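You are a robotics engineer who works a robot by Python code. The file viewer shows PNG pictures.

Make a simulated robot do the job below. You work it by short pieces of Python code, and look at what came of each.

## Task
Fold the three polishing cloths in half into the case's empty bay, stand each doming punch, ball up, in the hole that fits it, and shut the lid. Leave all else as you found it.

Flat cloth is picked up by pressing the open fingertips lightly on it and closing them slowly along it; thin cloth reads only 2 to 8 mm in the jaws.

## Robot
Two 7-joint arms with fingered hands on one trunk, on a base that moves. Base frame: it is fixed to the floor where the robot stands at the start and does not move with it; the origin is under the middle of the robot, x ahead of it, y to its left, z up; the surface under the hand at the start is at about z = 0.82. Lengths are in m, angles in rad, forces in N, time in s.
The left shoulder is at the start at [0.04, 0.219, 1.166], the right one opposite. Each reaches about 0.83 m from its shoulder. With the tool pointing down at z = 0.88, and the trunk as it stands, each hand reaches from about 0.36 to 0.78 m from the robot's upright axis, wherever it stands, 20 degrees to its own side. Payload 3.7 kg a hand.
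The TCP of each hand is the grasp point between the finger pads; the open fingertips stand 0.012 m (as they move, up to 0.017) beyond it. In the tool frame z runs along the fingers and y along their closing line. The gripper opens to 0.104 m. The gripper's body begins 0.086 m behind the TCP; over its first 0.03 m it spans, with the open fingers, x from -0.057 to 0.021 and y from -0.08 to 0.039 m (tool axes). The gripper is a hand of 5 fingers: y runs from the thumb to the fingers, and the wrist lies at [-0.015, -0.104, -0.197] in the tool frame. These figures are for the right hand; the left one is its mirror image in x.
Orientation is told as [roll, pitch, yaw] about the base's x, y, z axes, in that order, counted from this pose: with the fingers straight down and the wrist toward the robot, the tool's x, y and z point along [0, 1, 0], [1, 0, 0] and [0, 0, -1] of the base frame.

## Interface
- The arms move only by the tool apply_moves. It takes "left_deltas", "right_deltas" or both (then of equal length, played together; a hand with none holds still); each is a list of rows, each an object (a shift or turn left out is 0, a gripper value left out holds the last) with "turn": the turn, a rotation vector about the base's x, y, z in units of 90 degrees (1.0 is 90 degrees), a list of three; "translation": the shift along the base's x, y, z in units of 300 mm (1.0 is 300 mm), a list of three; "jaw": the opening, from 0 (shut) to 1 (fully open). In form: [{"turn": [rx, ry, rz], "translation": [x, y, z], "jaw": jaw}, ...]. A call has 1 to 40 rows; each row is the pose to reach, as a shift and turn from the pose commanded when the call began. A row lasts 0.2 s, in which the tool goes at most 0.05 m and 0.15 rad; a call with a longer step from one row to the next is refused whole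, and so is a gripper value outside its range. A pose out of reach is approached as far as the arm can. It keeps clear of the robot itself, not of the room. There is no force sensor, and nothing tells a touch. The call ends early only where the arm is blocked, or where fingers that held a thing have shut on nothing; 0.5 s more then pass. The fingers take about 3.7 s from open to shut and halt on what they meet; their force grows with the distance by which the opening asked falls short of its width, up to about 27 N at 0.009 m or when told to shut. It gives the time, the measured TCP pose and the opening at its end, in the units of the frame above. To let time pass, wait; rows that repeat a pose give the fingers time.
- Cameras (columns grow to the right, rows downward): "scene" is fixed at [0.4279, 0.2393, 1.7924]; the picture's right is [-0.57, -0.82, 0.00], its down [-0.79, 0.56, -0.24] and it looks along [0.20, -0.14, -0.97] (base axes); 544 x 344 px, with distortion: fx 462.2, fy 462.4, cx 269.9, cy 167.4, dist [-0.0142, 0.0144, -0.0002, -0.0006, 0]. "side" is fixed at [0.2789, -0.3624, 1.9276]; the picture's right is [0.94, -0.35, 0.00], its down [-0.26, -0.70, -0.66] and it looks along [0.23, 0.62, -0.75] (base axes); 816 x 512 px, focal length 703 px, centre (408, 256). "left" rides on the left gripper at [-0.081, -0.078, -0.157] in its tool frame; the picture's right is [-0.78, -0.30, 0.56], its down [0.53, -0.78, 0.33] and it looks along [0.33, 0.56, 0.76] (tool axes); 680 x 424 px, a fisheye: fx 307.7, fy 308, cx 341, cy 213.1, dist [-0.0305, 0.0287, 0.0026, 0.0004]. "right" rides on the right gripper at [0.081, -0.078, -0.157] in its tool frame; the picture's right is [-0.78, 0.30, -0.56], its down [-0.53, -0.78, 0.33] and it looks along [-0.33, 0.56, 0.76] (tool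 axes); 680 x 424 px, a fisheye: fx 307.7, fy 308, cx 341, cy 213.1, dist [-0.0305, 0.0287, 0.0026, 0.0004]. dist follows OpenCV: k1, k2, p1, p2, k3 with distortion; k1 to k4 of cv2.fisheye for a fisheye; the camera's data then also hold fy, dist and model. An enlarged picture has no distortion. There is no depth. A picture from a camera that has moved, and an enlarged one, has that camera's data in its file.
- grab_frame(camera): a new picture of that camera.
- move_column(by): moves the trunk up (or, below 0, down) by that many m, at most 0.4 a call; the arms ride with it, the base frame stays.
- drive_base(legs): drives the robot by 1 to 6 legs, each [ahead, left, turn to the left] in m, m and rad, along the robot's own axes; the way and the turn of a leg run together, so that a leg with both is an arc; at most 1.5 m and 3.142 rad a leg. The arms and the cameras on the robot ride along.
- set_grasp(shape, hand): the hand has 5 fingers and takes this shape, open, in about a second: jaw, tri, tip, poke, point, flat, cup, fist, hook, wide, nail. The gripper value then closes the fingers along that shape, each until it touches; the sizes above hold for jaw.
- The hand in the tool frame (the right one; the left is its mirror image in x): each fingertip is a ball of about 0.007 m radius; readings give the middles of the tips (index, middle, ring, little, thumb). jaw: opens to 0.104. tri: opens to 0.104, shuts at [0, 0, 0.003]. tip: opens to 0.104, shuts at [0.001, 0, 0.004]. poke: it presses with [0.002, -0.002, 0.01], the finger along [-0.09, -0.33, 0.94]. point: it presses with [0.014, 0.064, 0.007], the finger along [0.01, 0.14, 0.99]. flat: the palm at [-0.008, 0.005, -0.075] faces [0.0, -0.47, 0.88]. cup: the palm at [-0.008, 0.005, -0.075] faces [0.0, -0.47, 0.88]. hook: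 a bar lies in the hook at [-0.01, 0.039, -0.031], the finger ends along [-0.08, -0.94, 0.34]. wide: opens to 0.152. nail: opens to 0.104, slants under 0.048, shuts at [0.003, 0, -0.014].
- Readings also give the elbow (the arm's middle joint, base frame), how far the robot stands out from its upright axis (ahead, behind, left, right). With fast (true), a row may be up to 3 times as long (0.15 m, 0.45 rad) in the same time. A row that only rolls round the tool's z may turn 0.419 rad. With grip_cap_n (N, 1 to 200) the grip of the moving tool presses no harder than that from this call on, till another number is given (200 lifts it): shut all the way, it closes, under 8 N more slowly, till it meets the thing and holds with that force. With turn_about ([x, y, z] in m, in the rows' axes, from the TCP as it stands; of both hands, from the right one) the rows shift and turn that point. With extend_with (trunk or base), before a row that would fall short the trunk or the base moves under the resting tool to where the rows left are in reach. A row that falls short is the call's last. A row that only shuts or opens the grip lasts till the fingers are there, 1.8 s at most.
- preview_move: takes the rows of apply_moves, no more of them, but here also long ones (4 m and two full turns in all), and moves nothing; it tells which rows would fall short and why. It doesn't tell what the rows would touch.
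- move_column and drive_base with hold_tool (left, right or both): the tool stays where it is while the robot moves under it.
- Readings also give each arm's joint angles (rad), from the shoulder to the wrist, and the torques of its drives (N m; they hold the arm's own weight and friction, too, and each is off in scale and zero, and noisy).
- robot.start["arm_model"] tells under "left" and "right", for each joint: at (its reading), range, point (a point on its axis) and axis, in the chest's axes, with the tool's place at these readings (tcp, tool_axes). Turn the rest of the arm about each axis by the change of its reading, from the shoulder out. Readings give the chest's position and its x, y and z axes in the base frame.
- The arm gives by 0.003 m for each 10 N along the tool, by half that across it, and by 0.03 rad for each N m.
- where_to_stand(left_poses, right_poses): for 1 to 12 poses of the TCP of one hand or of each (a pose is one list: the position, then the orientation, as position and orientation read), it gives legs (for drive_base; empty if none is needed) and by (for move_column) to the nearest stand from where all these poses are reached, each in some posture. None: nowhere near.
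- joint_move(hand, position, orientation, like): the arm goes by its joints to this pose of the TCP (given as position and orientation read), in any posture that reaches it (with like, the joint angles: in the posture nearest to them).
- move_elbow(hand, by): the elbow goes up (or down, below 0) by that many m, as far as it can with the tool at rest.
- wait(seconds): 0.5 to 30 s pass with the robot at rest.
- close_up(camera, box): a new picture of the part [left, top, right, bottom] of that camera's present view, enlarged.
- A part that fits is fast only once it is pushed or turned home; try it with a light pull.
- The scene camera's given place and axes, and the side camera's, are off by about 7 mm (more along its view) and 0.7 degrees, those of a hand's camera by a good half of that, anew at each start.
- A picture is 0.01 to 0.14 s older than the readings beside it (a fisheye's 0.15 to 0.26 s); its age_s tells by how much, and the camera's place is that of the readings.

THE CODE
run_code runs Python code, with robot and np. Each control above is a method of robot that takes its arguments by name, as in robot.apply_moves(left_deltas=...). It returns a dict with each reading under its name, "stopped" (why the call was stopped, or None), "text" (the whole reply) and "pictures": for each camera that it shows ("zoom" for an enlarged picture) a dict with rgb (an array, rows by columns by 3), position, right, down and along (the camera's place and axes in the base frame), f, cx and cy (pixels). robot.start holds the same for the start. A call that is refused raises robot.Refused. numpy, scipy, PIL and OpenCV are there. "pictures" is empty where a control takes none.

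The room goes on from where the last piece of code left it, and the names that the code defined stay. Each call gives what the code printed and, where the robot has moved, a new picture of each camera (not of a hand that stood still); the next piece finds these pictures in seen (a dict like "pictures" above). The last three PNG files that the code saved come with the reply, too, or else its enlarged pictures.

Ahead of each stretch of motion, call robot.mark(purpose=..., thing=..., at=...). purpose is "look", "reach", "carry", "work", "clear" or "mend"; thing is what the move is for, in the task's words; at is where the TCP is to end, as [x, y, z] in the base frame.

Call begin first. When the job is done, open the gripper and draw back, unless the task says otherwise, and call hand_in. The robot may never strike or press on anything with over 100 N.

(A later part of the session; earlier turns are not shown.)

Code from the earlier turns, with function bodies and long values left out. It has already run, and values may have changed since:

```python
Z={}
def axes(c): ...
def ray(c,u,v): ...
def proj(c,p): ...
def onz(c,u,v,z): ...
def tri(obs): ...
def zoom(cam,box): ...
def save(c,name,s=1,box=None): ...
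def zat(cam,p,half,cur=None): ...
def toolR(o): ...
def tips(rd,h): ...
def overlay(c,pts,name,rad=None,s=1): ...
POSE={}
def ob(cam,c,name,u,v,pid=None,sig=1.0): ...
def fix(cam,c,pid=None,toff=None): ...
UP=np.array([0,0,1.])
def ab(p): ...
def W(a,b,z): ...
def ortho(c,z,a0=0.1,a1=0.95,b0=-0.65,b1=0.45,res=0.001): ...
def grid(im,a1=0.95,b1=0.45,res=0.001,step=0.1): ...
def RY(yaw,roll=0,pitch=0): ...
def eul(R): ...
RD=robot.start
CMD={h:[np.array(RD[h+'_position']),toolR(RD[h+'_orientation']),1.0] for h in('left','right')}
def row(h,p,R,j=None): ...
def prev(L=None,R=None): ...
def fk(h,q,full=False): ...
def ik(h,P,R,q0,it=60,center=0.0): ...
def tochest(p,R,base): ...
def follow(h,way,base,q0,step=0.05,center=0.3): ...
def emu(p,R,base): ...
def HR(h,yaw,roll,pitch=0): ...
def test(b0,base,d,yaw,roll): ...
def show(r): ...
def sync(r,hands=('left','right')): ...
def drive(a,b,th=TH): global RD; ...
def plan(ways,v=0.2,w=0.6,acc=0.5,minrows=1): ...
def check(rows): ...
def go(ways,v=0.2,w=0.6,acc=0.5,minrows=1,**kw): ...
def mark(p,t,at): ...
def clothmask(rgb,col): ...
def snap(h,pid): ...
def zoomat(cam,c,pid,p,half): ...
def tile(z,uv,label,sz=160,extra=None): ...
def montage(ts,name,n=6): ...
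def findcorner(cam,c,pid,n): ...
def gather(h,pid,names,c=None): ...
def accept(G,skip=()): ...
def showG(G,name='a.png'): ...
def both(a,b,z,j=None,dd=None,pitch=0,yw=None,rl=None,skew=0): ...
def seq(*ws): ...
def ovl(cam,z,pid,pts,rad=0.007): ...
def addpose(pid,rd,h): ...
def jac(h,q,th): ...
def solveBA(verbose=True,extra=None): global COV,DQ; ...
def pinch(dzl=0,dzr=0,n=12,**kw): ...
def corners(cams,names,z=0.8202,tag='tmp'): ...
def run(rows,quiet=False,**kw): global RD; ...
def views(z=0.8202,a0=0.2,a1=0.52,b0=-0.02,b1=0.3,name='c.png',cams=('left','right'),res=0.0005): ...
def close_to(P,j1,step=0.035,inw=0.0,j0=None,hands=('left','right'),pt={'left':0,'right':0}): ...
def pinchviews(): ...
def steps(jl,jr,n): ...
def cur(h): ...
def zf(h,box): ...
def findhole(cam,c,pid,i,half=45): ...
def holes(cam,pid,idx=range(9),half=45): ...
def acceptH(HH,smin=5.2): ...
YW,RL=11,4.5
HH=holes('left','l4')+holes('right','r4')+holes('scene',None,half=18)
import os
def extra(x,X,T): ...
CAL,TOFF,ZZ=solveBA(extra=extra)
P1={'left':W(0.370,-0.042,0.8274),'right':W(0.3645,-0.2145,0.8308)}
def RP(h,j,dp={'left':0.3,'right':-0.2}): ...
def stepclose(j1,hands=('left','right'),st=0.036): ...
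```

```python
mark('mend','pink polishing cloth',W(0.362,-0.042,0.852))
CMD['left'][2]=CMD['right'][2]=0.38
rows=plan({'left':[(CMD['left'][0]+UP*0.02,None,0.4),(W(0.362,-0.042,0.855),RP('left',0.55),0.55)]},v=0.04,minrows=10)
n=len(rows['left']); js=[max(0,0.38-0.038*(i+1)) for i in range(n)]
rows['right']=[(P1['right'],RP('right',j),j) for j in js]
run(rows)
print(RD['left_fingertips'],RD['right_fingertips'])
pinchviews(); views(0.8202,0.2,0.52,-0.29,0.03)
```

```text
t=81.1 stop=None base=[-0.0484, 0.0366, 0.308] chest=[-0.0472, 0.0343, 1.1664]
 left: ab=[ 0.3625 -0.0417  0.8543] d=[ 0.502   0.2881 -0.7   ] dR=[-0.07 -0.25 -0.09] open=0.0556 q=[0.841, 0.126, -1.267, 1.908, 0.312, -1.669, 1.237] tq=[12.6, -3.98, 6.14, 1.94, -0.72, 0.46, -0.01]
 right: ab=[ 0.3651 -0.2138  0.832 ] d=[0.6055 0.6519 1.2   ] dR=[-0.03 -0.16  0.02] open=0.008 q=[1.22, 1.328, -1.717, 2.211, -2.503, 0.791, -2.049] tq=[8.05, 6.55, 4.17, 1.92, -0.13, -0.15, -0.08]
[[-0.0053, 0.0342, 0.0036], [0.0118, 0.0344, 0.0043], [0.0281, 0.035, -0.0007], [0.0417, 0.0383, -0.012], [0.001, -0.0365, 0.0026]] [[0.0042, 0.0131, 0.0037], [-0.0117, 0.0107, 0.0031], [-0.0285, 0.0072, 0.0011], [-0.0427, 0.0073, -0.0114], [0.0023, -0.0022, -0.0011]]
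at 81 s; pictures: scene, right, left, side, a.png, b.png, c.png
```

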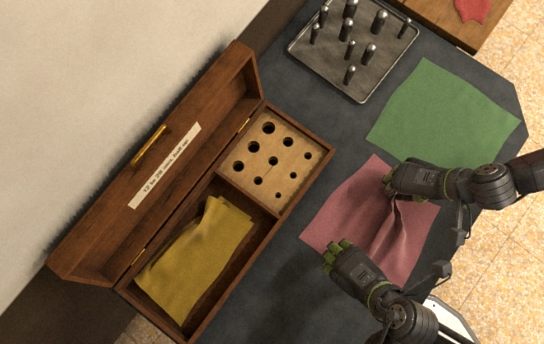

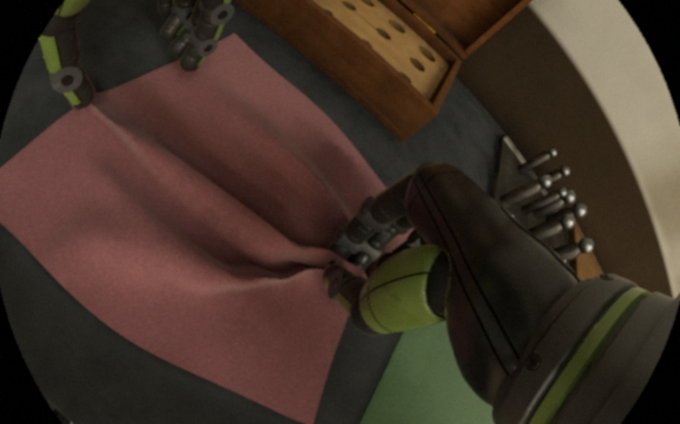

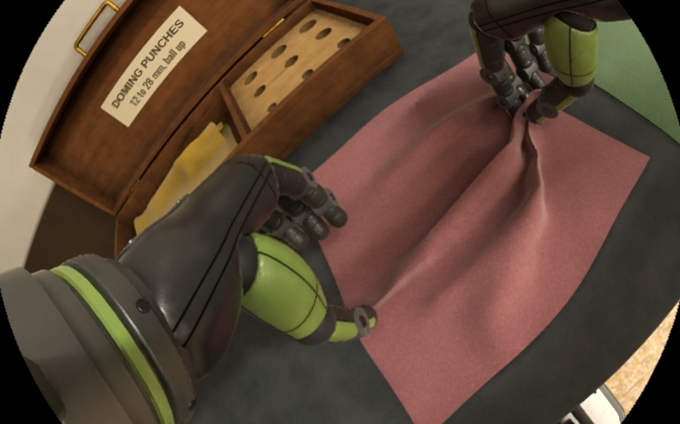

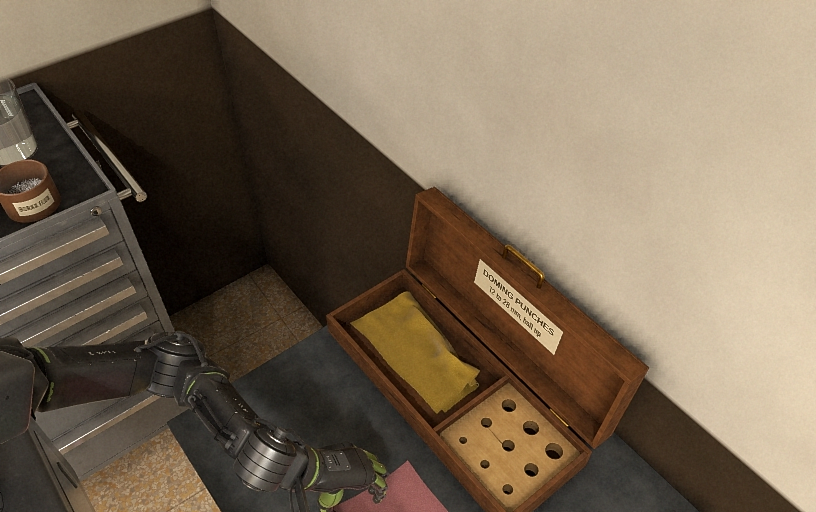

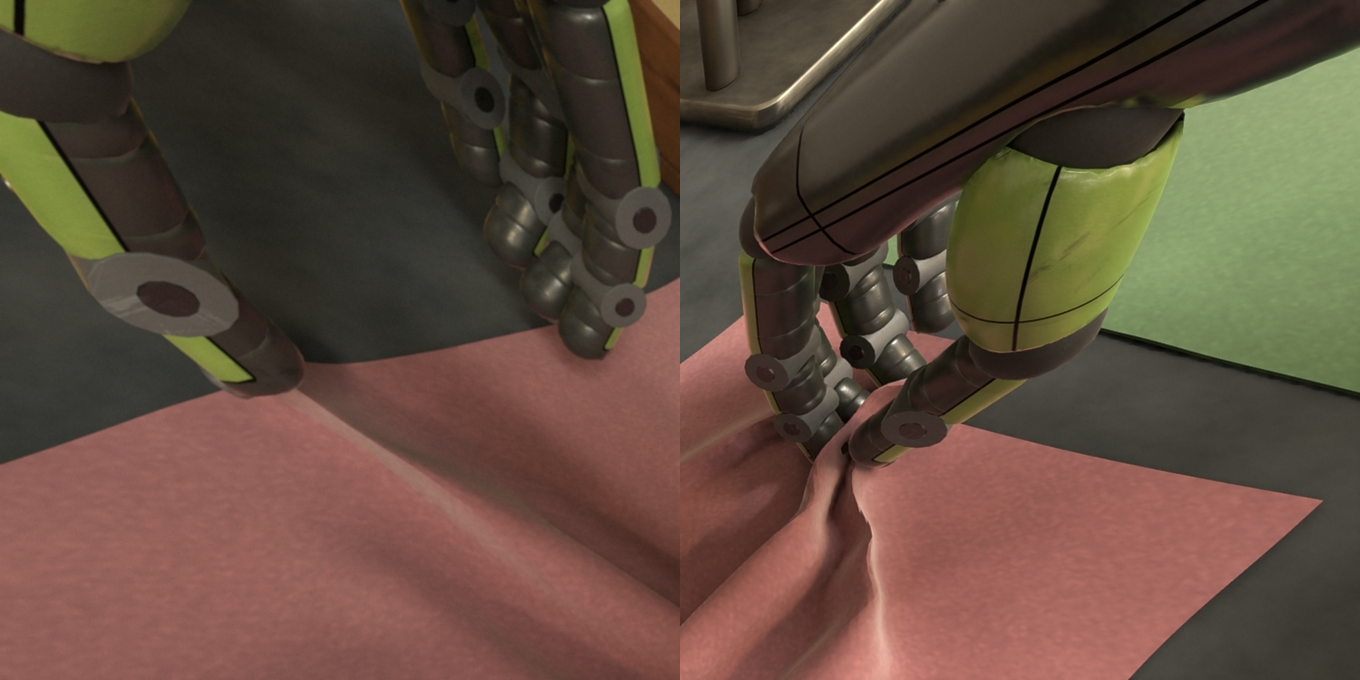

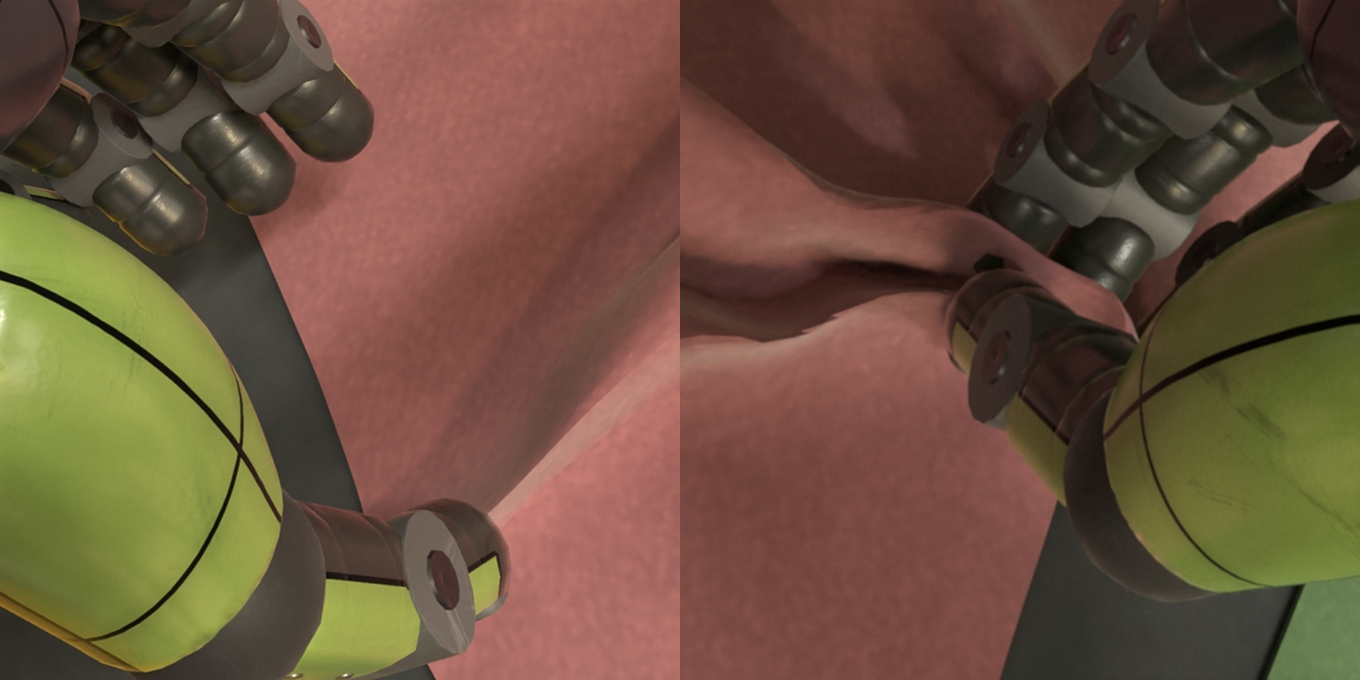

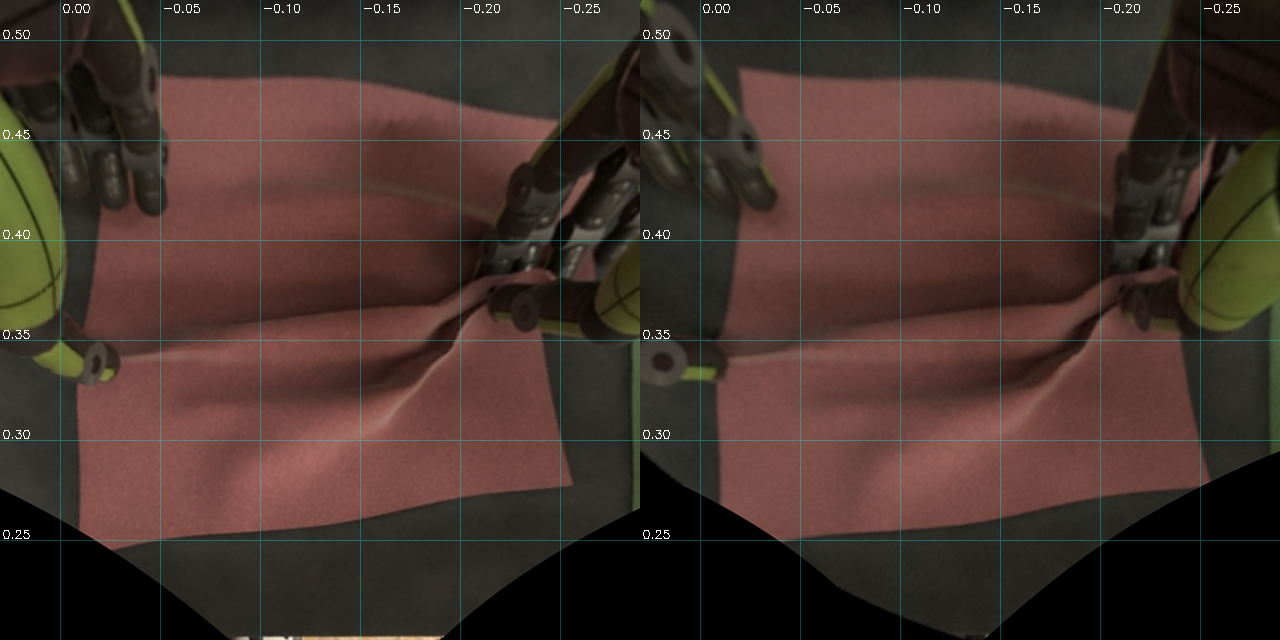

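```python
mark('mend','pink polishing cloth',W(0.358,-0.045,0.828))
P1['left']=W(0.357,-0.045,0.8272)
def RP(h,j,dp={'left':0.1,'right':-0.2}):
    t=1-j/0.7
    return HR('left',YW,5,0.7+0.7*t+dp['left']) if h=='left' else HR('right',YW,4,0.2+0.3*t+dp['right'])
go({'left':[(P1['left']+UP*0.014,RP('left',0.58),0.58),(P1['left'],RP('left',0.58),0.58)]},v=0.04)
mark('work','pink polishing cloth',W(0.358,-0.045,0.828))
stepclose(0.3,('left',))
print(RD['left_fingertips'])
pinchviews()
```

```text
t=83.2 stop=None base=[-0.0484, 0.0366, 0.308] chest=[-0.0479, 0.0345, 1.1664]
 left: ab=[ 0.3577 -0.045   0.8293] d=[0.6682 0.0088 2.1   ] dR=[-0.05 -0.41 -0.1 ] open=0.0592 q=[0.798, 0.127, -1.307, 1.88, 0.251, -1.616, 1.253] tq=[9.54, -2.75, 3.8, 1.55, -0.19, 0.13, 0.05]
 right: ab=[ 0.365  -0.2135  0.8324] d=[0.5068 0.9987 1.6   ] dR=[-0.   -0.21  0.02] open=0.0036 q=[1.22, 1.328, -1.717, 2.211, -2.501, 0.789, -2.049] tq=[7.64, 5.96, 3.94, 1.14, -0.26, 0.01, -0.14]
t=85.8 stop=None base=[-0.0483, 0.0366, 0.308] chest=[-0.0472, 0.0344, 1.1664]
 left: ab=[ 0.3601 -0.0453  0.8304] d=[ 3.0756 -0.3441  3.2   ] dR=[-0.12 -0.82 -0.09] open=0.0312 q=[0.801, 0.129, -1.304, 1.878, 0.253, -1.611, 1.25] tq=[7.43, -2.98, 2.34, 1.42, 0.68, -0.54, -0.1]
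 right: ab=[ 0.3652 -0.2135  0.8324] d=[0.7277 1.0328 1.6   ] dR=[ 0.04 -0.06 -0.04] open=0.0036 q=[1.22, 1.328, -1.717, 2.213, -2.501, 0.789, -2.049] tq=[7.39, 6.4, 3.9, 1.42, -0.44, 0.02, -0.07]
[[-0.0059, 0.0223, 0.0035], [0.0107, 0.0243, 0.0048], [0.0272, 0.0225, 0.0005], [0.0426, 0.0246, -0.0124], [-0.0005, -0.0226, 0.0031]]
at 86 s; pictures: scene, right, left, side, a.png, b.png
```

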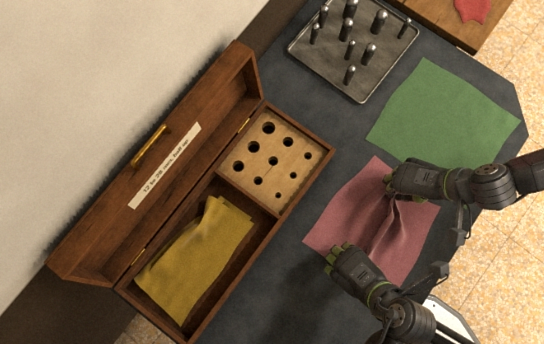

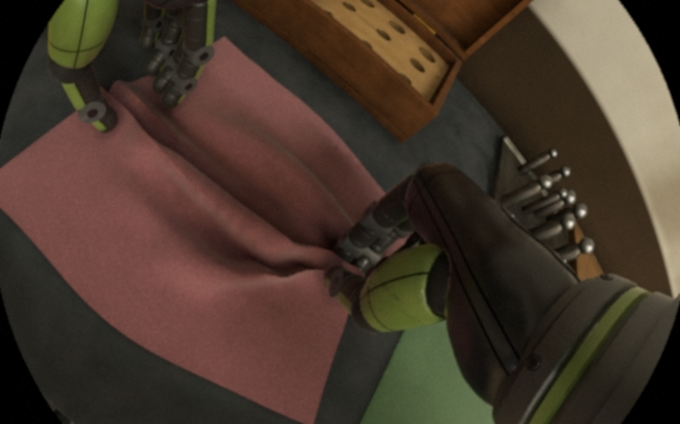

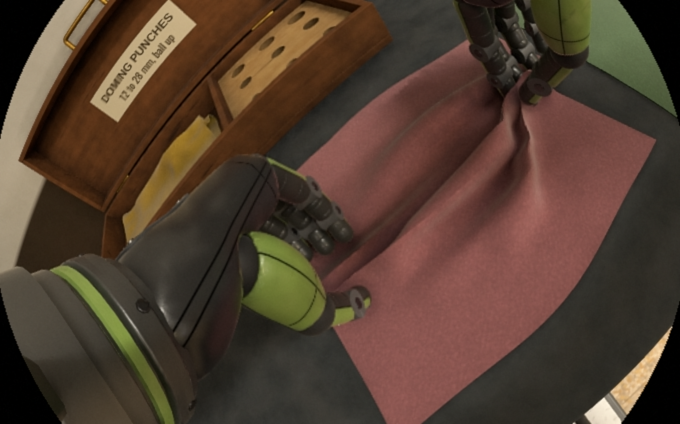

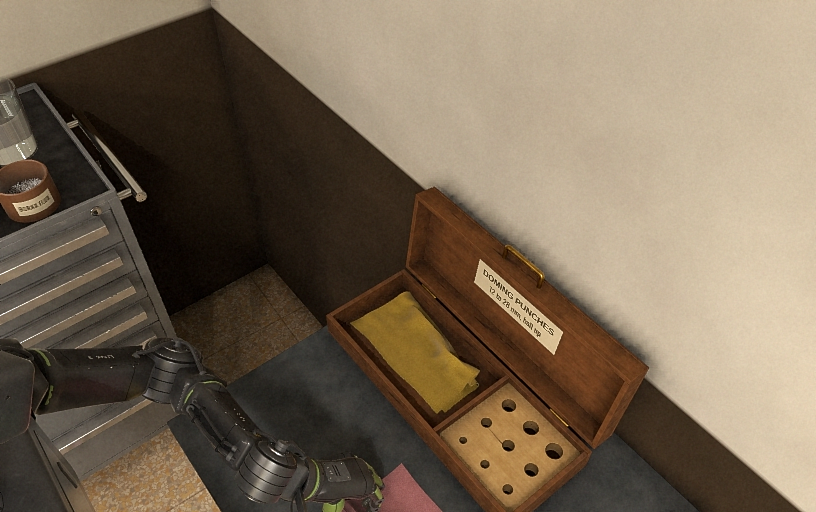

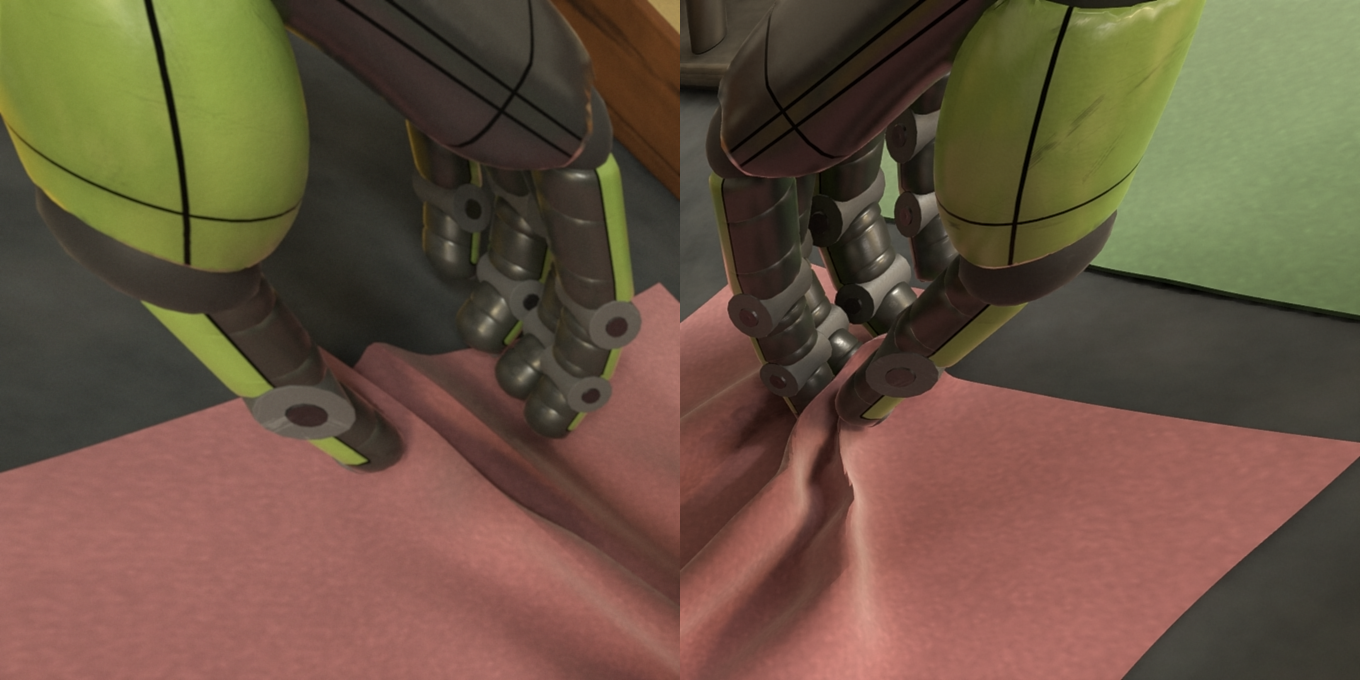

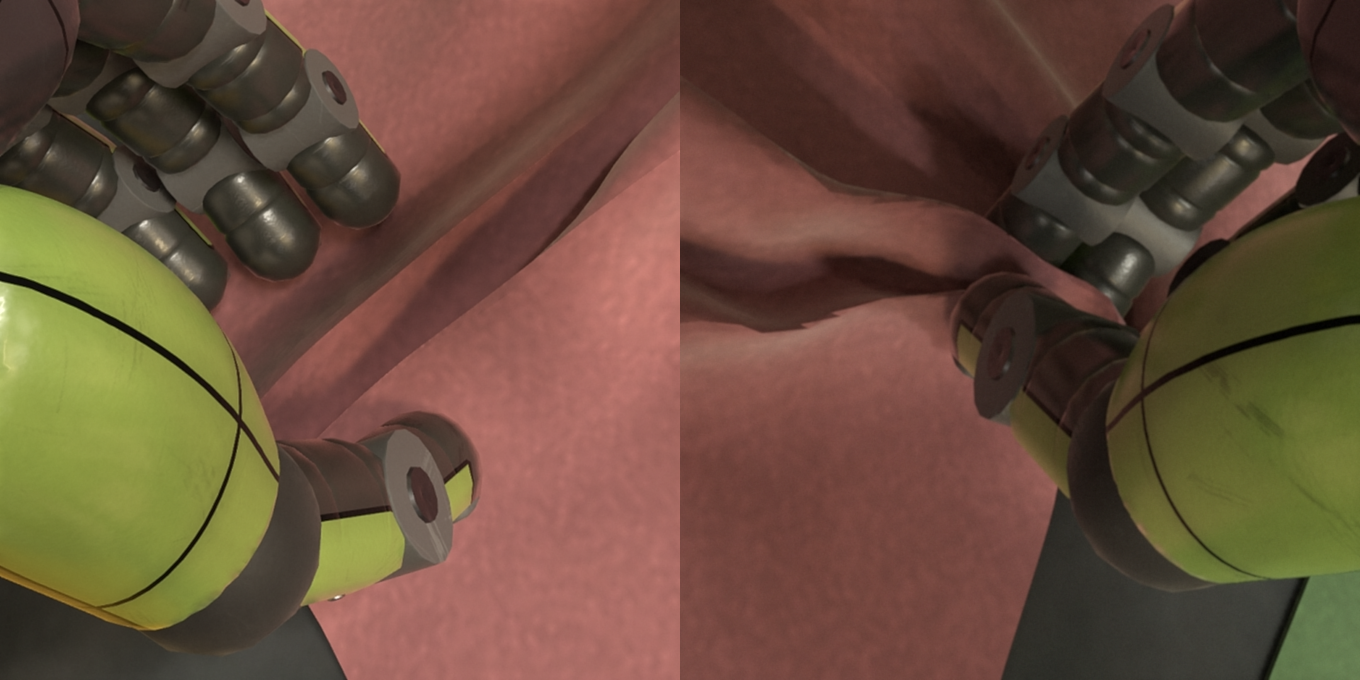

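```python
P1['left']=W(0.358,-0.045,0.8280)
stepclose(0.0,('left',))
print(RD['left_fingertips'])
pinchviews(); views(0.8202,0.2,0.52,-0.29,0.03)
```

```text
t=88.2 stop=None base=[-0.0484, 0.0366, 0.308] chest=[-0.0477, 0.0344, 1.1664]
 left: ab=[ 0.3587 -0.0449  0.8289] d=[0.7426 0.0839 0.9   ] dR=[ 0.14 -0.05 -0.1 ] open=0.006 q=[0.803, 0.124, -1.3, 1.868, 0.271, -1.618, 1.244] tq=[10.28, -3.17, 4.37, 1.48, -0.19, 0.05, -0.16]
 right: ab=[ 0.365  -0.2135  0.8324] d=[0.5068 0.9987 1.6   ] dR=[-0.03 -0.16  0.02] open=0.0036 q=[1.22, 1.328, -1.717, 2.211, -2.501, 0.789, -2.049] tq=[7.4, 6.02, 3.93, 0.94, -0.33, 0.0, -0.11]
[[-0.008, 0.0119, 0.0038], [0.0114, 0.0071, 0.0031], [0.0268, 0.0045, -0.0002], [0.0414, 0.0069, -0.0121], [-0.0033, -0.0016, -0.0008]]
at 89 s; pictures: scene, left, side, a.png, b.png, c.png
```

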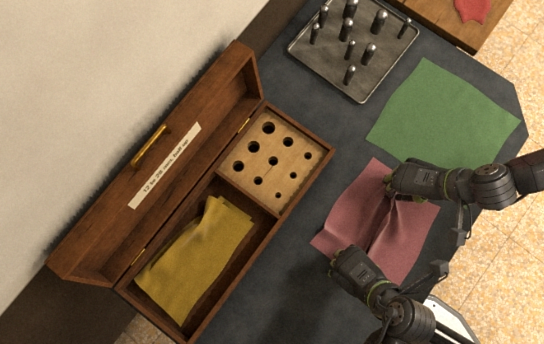

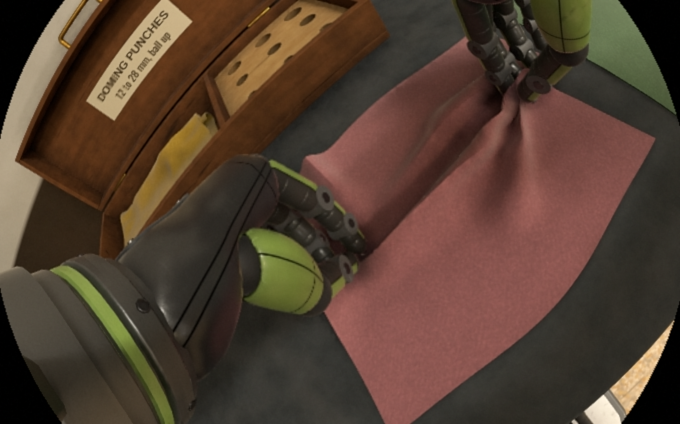

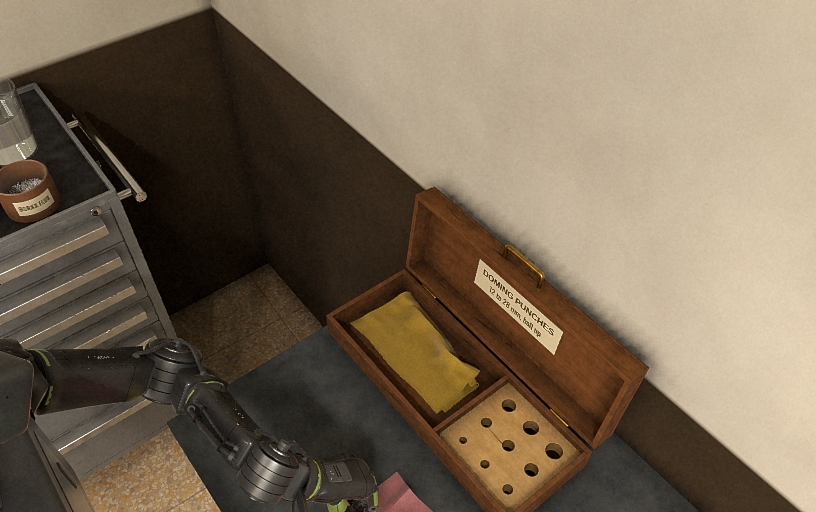

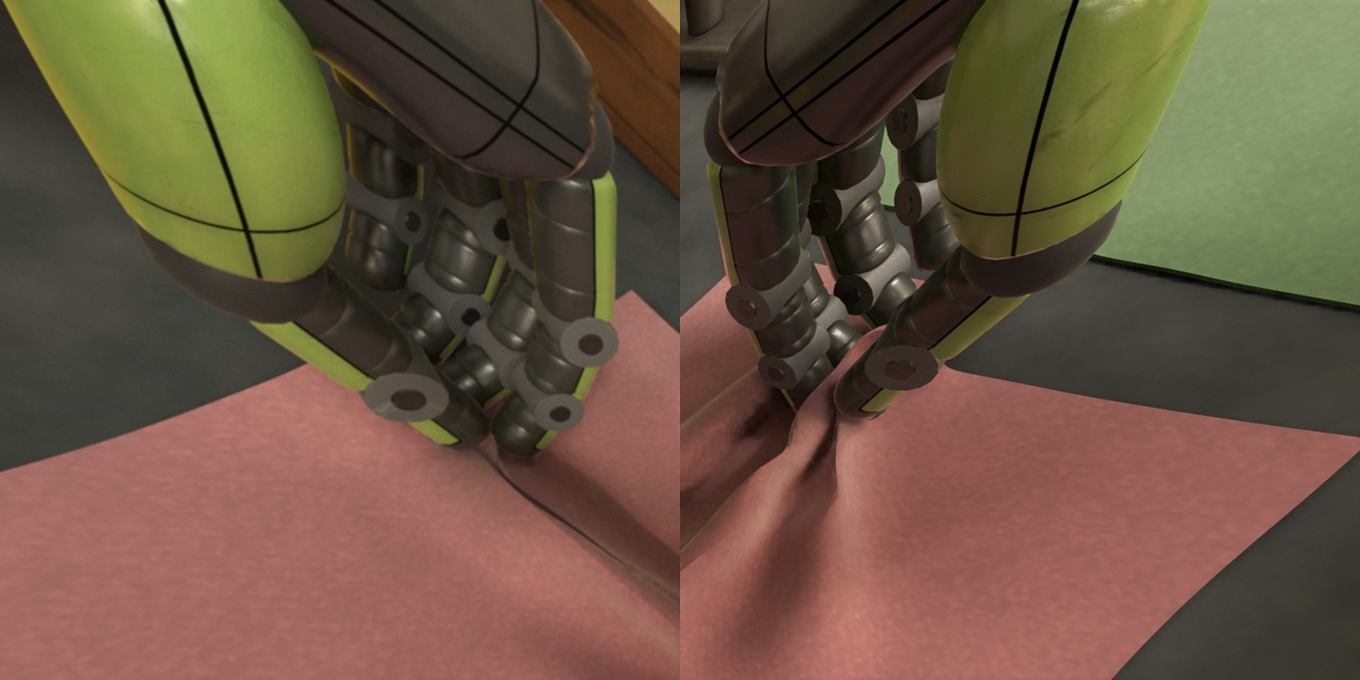

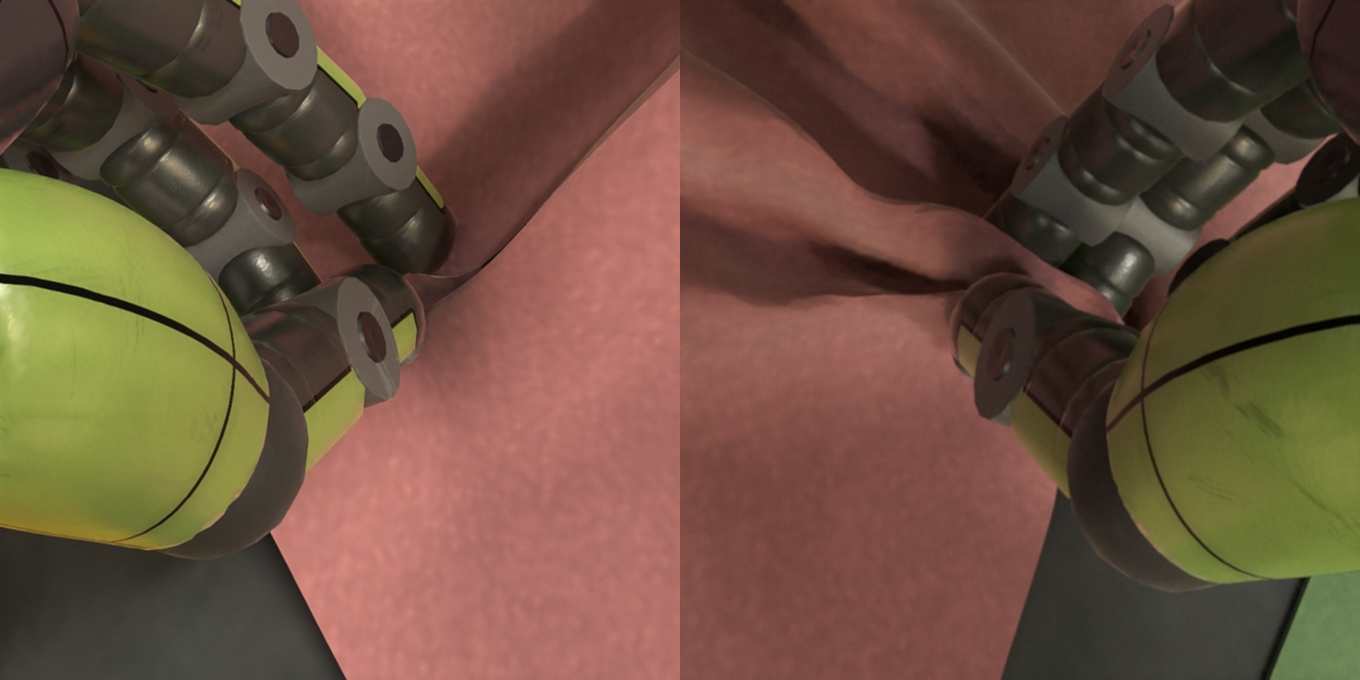

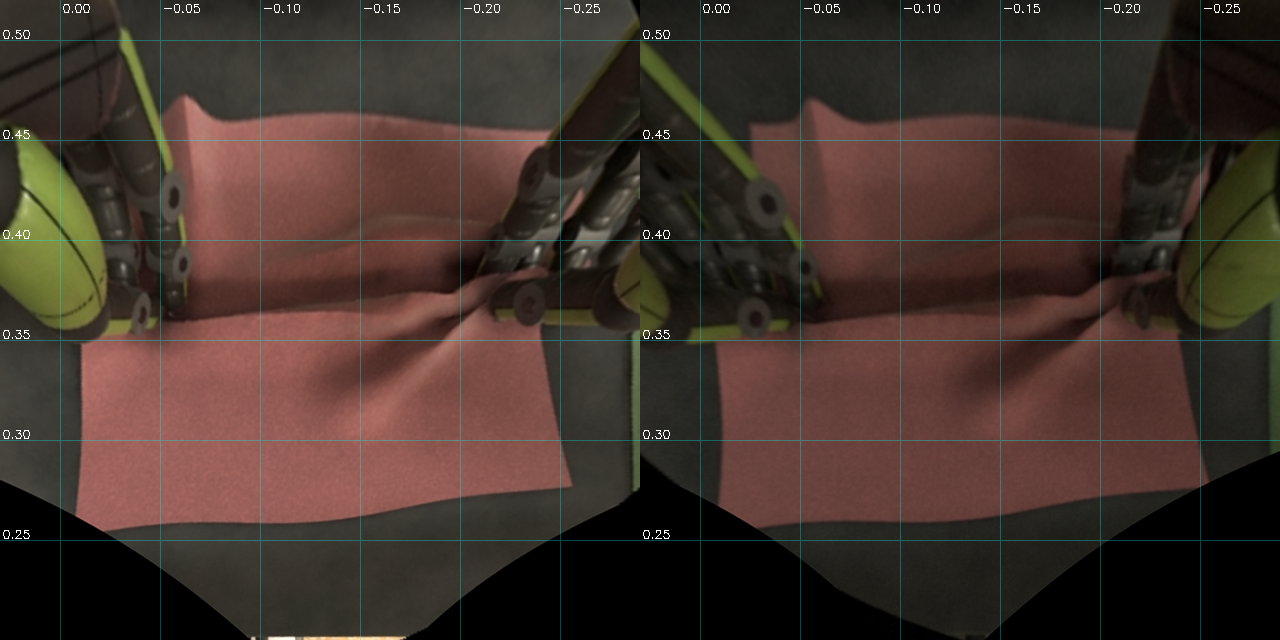

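```python
mark('carry','pink polishing cloth',W(0.362,-0.128,0.86))
go({h:[(CMD[h][0]+UP*0.028,None,0)] for h in CMD},v=0.04)
print(RD['left_fingertips'])
pinchviews()
```

```text
t=90.8 stop=None base=[-0.0484, 0.0366, 0.308] chest=[-0.047, 0.0339, 1.1664]
 left: ab=[ 0.3585 -0.045   0.8547] d=[ 0.5216  0.0498 -1.3   ] dR=[ 0.07 -0.   -0.1 ] open=0.0 q=[0.845, 0.112, -1.272, 1.906, 0.318, -1.684, 1.243] tq=[12.2, -3.15, 6.12, 2.18, -0.71, 0.46, 0.03]
 right: ab=[ 0.3646 -0.2146  0.8582] d=[ 0.1399 -0.1438 -0.6   ] dR=[-0.19 -0.12 -0.09] open=0.0016 q=[1.274, 1.358, -1.682, 2.253, -2.402, 0.841, -2.107] tq=[9.87, 5.1, 5.65, 2.26, -0.77, -0.56, 0.02]
[[-0.0056, 0.0105, 0.0035], [0.0104, 0.0028, 0.0021], [0.027, 0.0036, -0.0002], [0.0432, 0.0048, -0.0118], [-0.0008, 0.0064, -0.0032]]
at 91 s; pictures: scene, right, left, side, a.png, b.png
```

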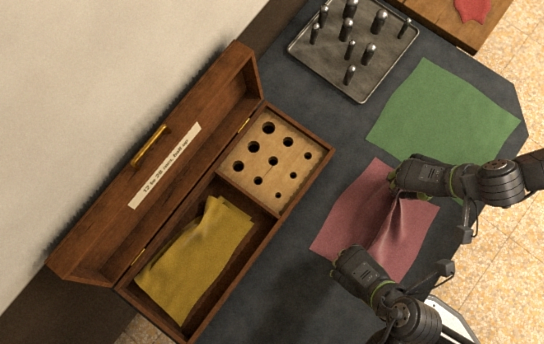

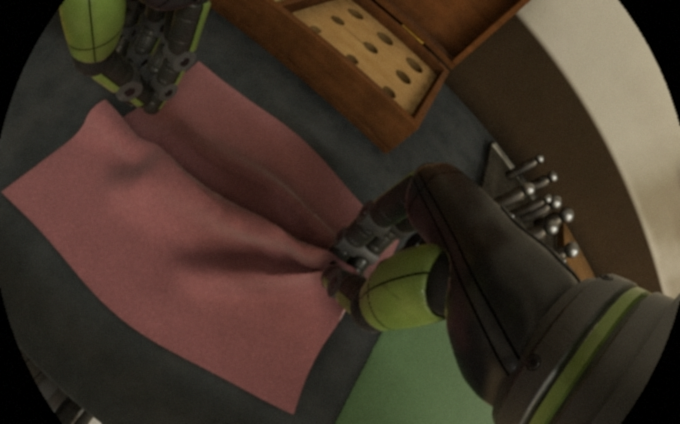

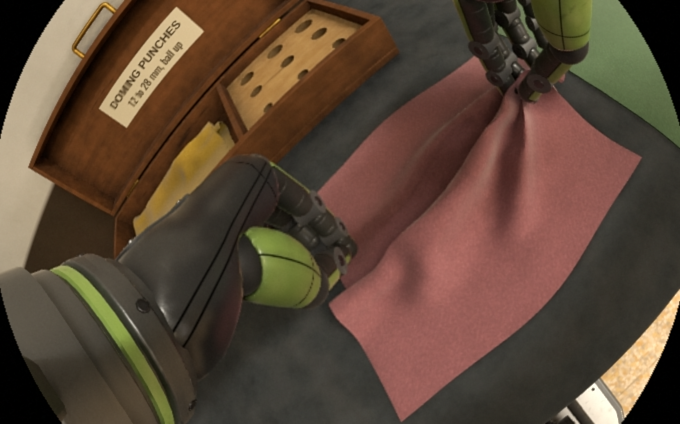

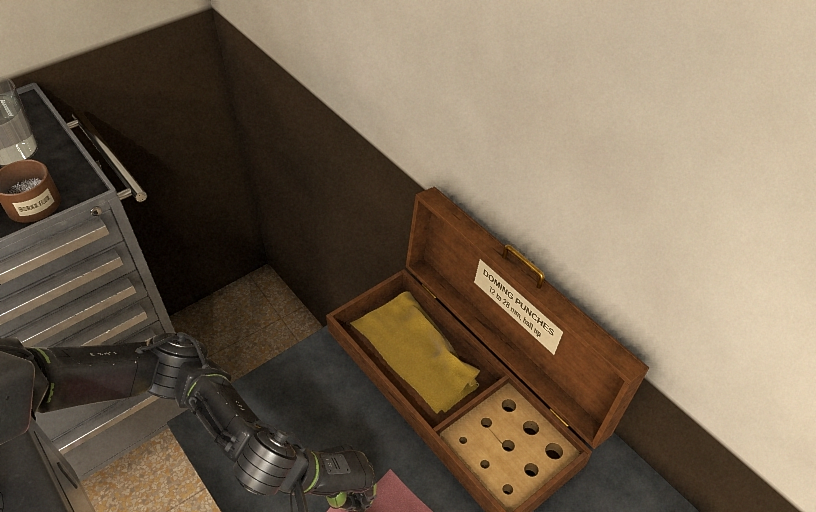

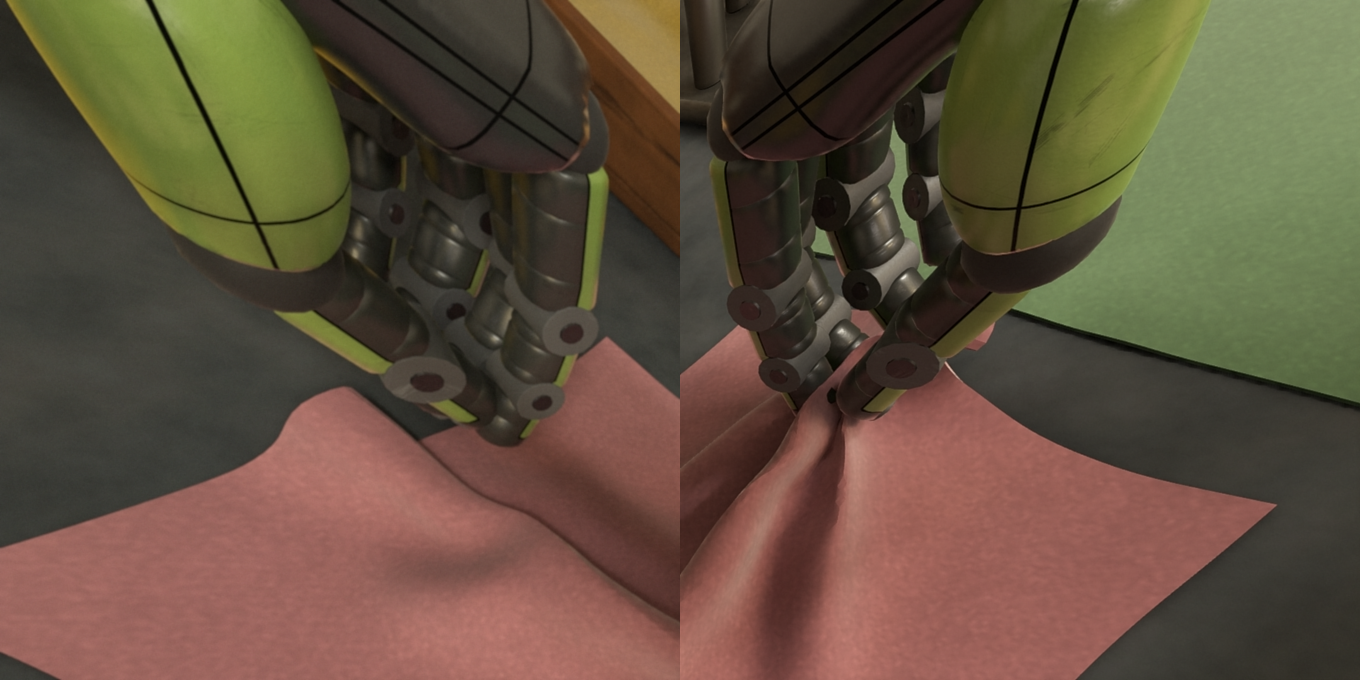

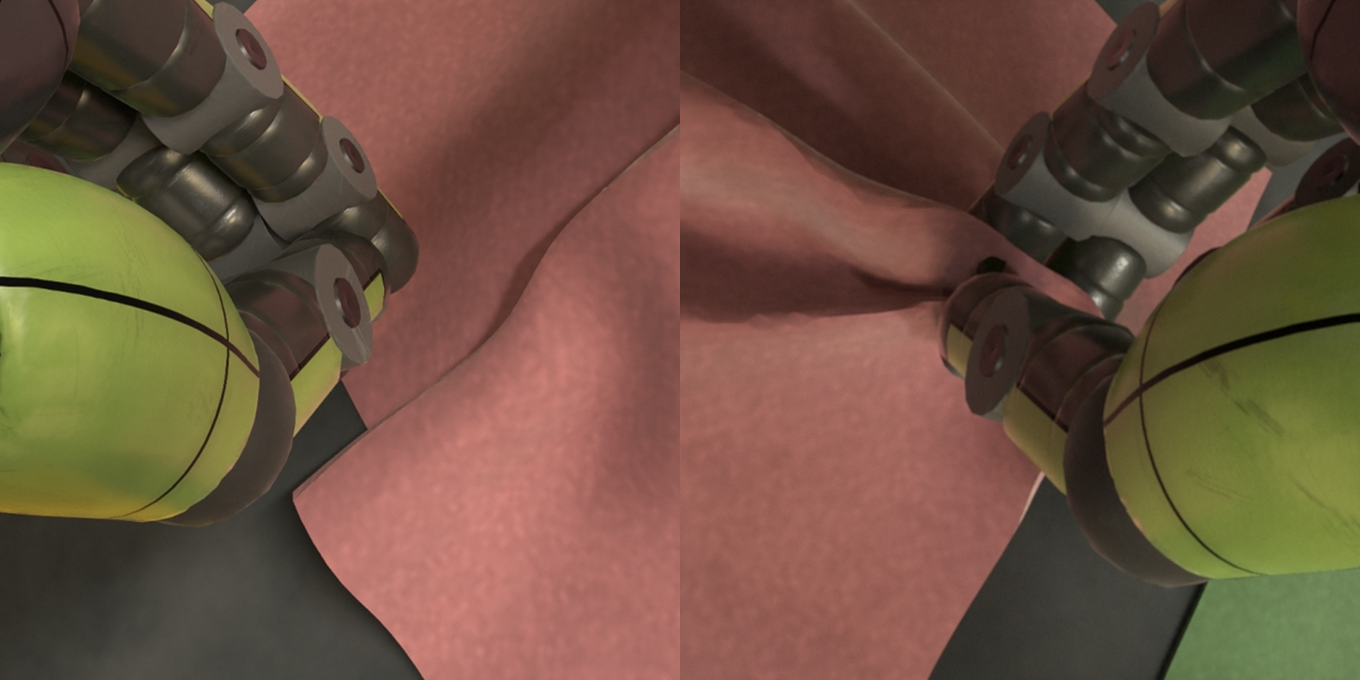

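```python
zl=zf('left',[300,220,450,430-6]); zr=zf('right',[0,40,220,240])
save(np.hstack([zl['rgb'],zr['rgb']]),'a.png')
save(zoom('scene',[295,140,455,300]),'b.png',1.5)
views(0.8202,0.2,0.52,-0.29,0.03)
```

```text
at 91 s; pictures: a.png, b.png, c.png
```

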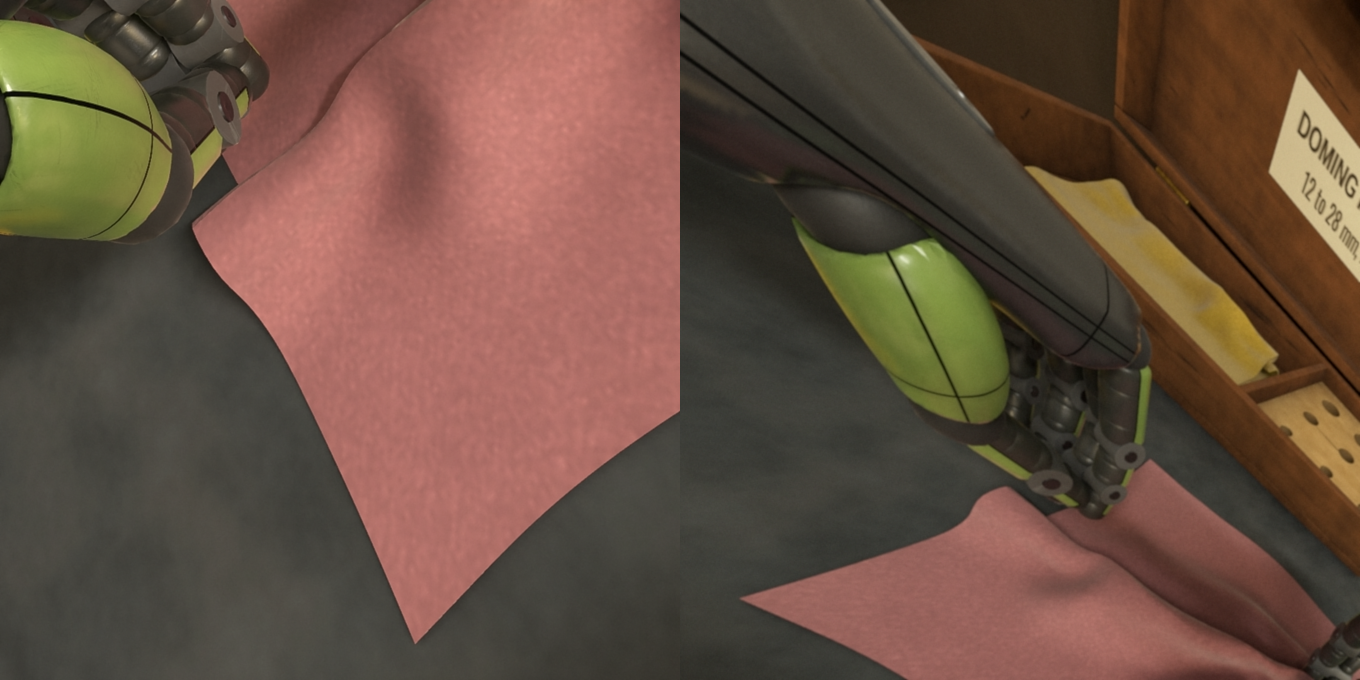

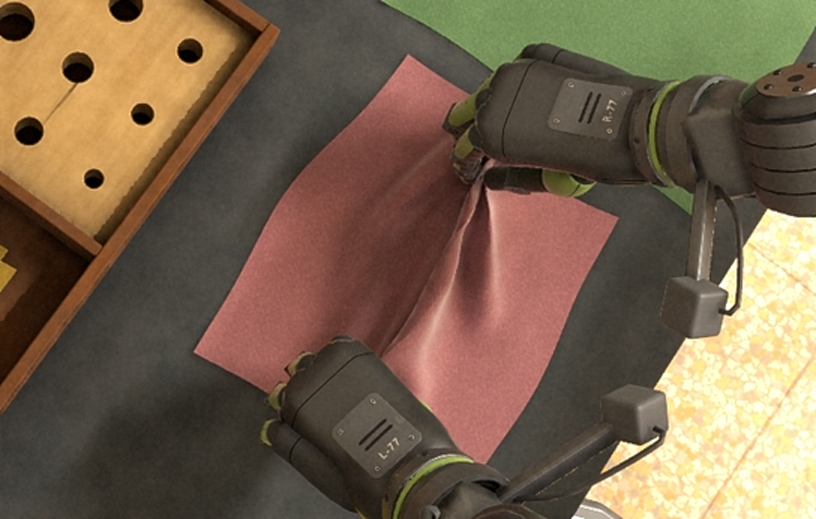

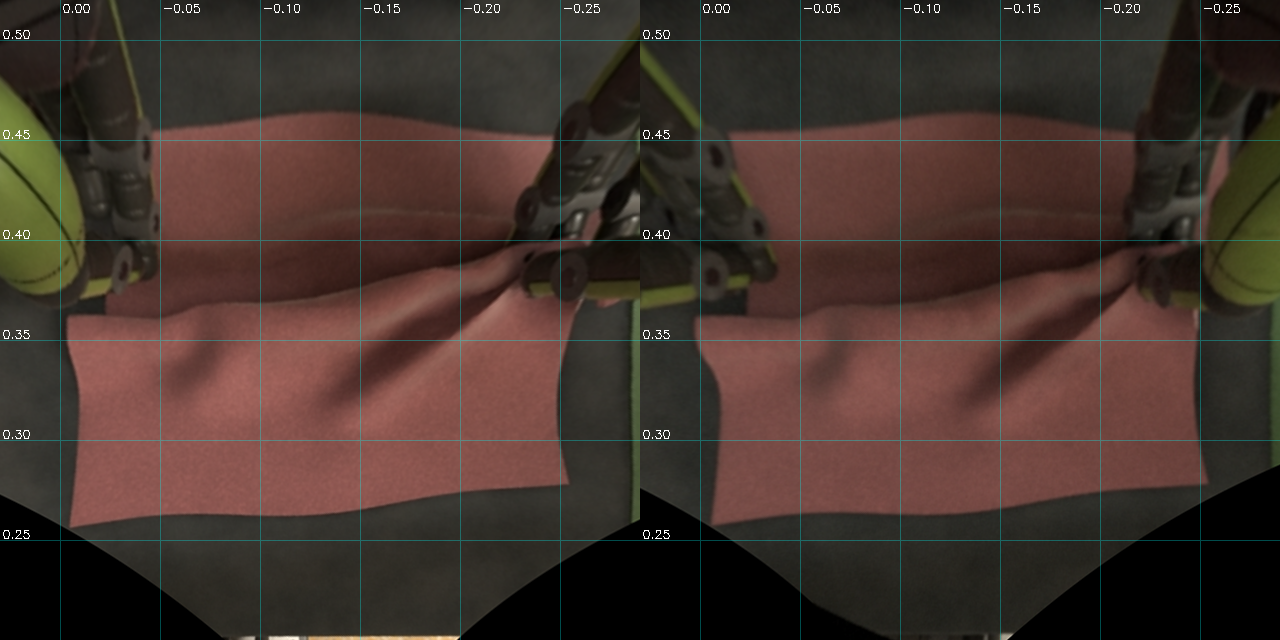

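```python
mark('mend','pink polishing cloth',W(0.36,-0.047,0.875))
go({'left':[(W(0.358,-0.047,0.875),HR('left',YW,5,0),0.42)],'right':[(CMD['right'][0]+UP*0.035,None,0)]},v=0.04)
zl=zf('left',[280,200,460,424]); zr=zf('right',[0,40,240,260])
save(np.hstack([zl['rgb'],zr['rgb']]),'a.png')
views(0.8202,0.2,0.52,-0.29,0.03)
```

```text
t=93.2 stop=None base=[-0.0484, 0.0366, 0.308] chest=[-0.0471, 0.0339, 1.1664]
 left: ab=[ 0.3585 -0.0468  0.8742] d=[ 0.5426  0.1526 -0.8   ] dR=[ 0.03 -0.11  0.02] open=0.0416 q=[0.866, 0.099, -1.257, 1.937, 0.312, -1.724, 1.246] tq=[12.55, -4.06, 6.25, 2.02, -0.7, 0.41, 0.0]
 right: ab=[ 0.3652 -0.2144  0.8937] d=[ 0.7383  0.0842 -0.1   ] dR=[-0.19 -0.12 -0.09] open=0.0016 q=[1.342, 1.386, -1.627, 2.295, -2.271, 0.913, -2.175] tq=[9.31, 4.82, 5.71, 1.18, -0.62, -0.61, -0.03]
at 93 s; pictures: scene, right, left, side, a.png, c.png
```

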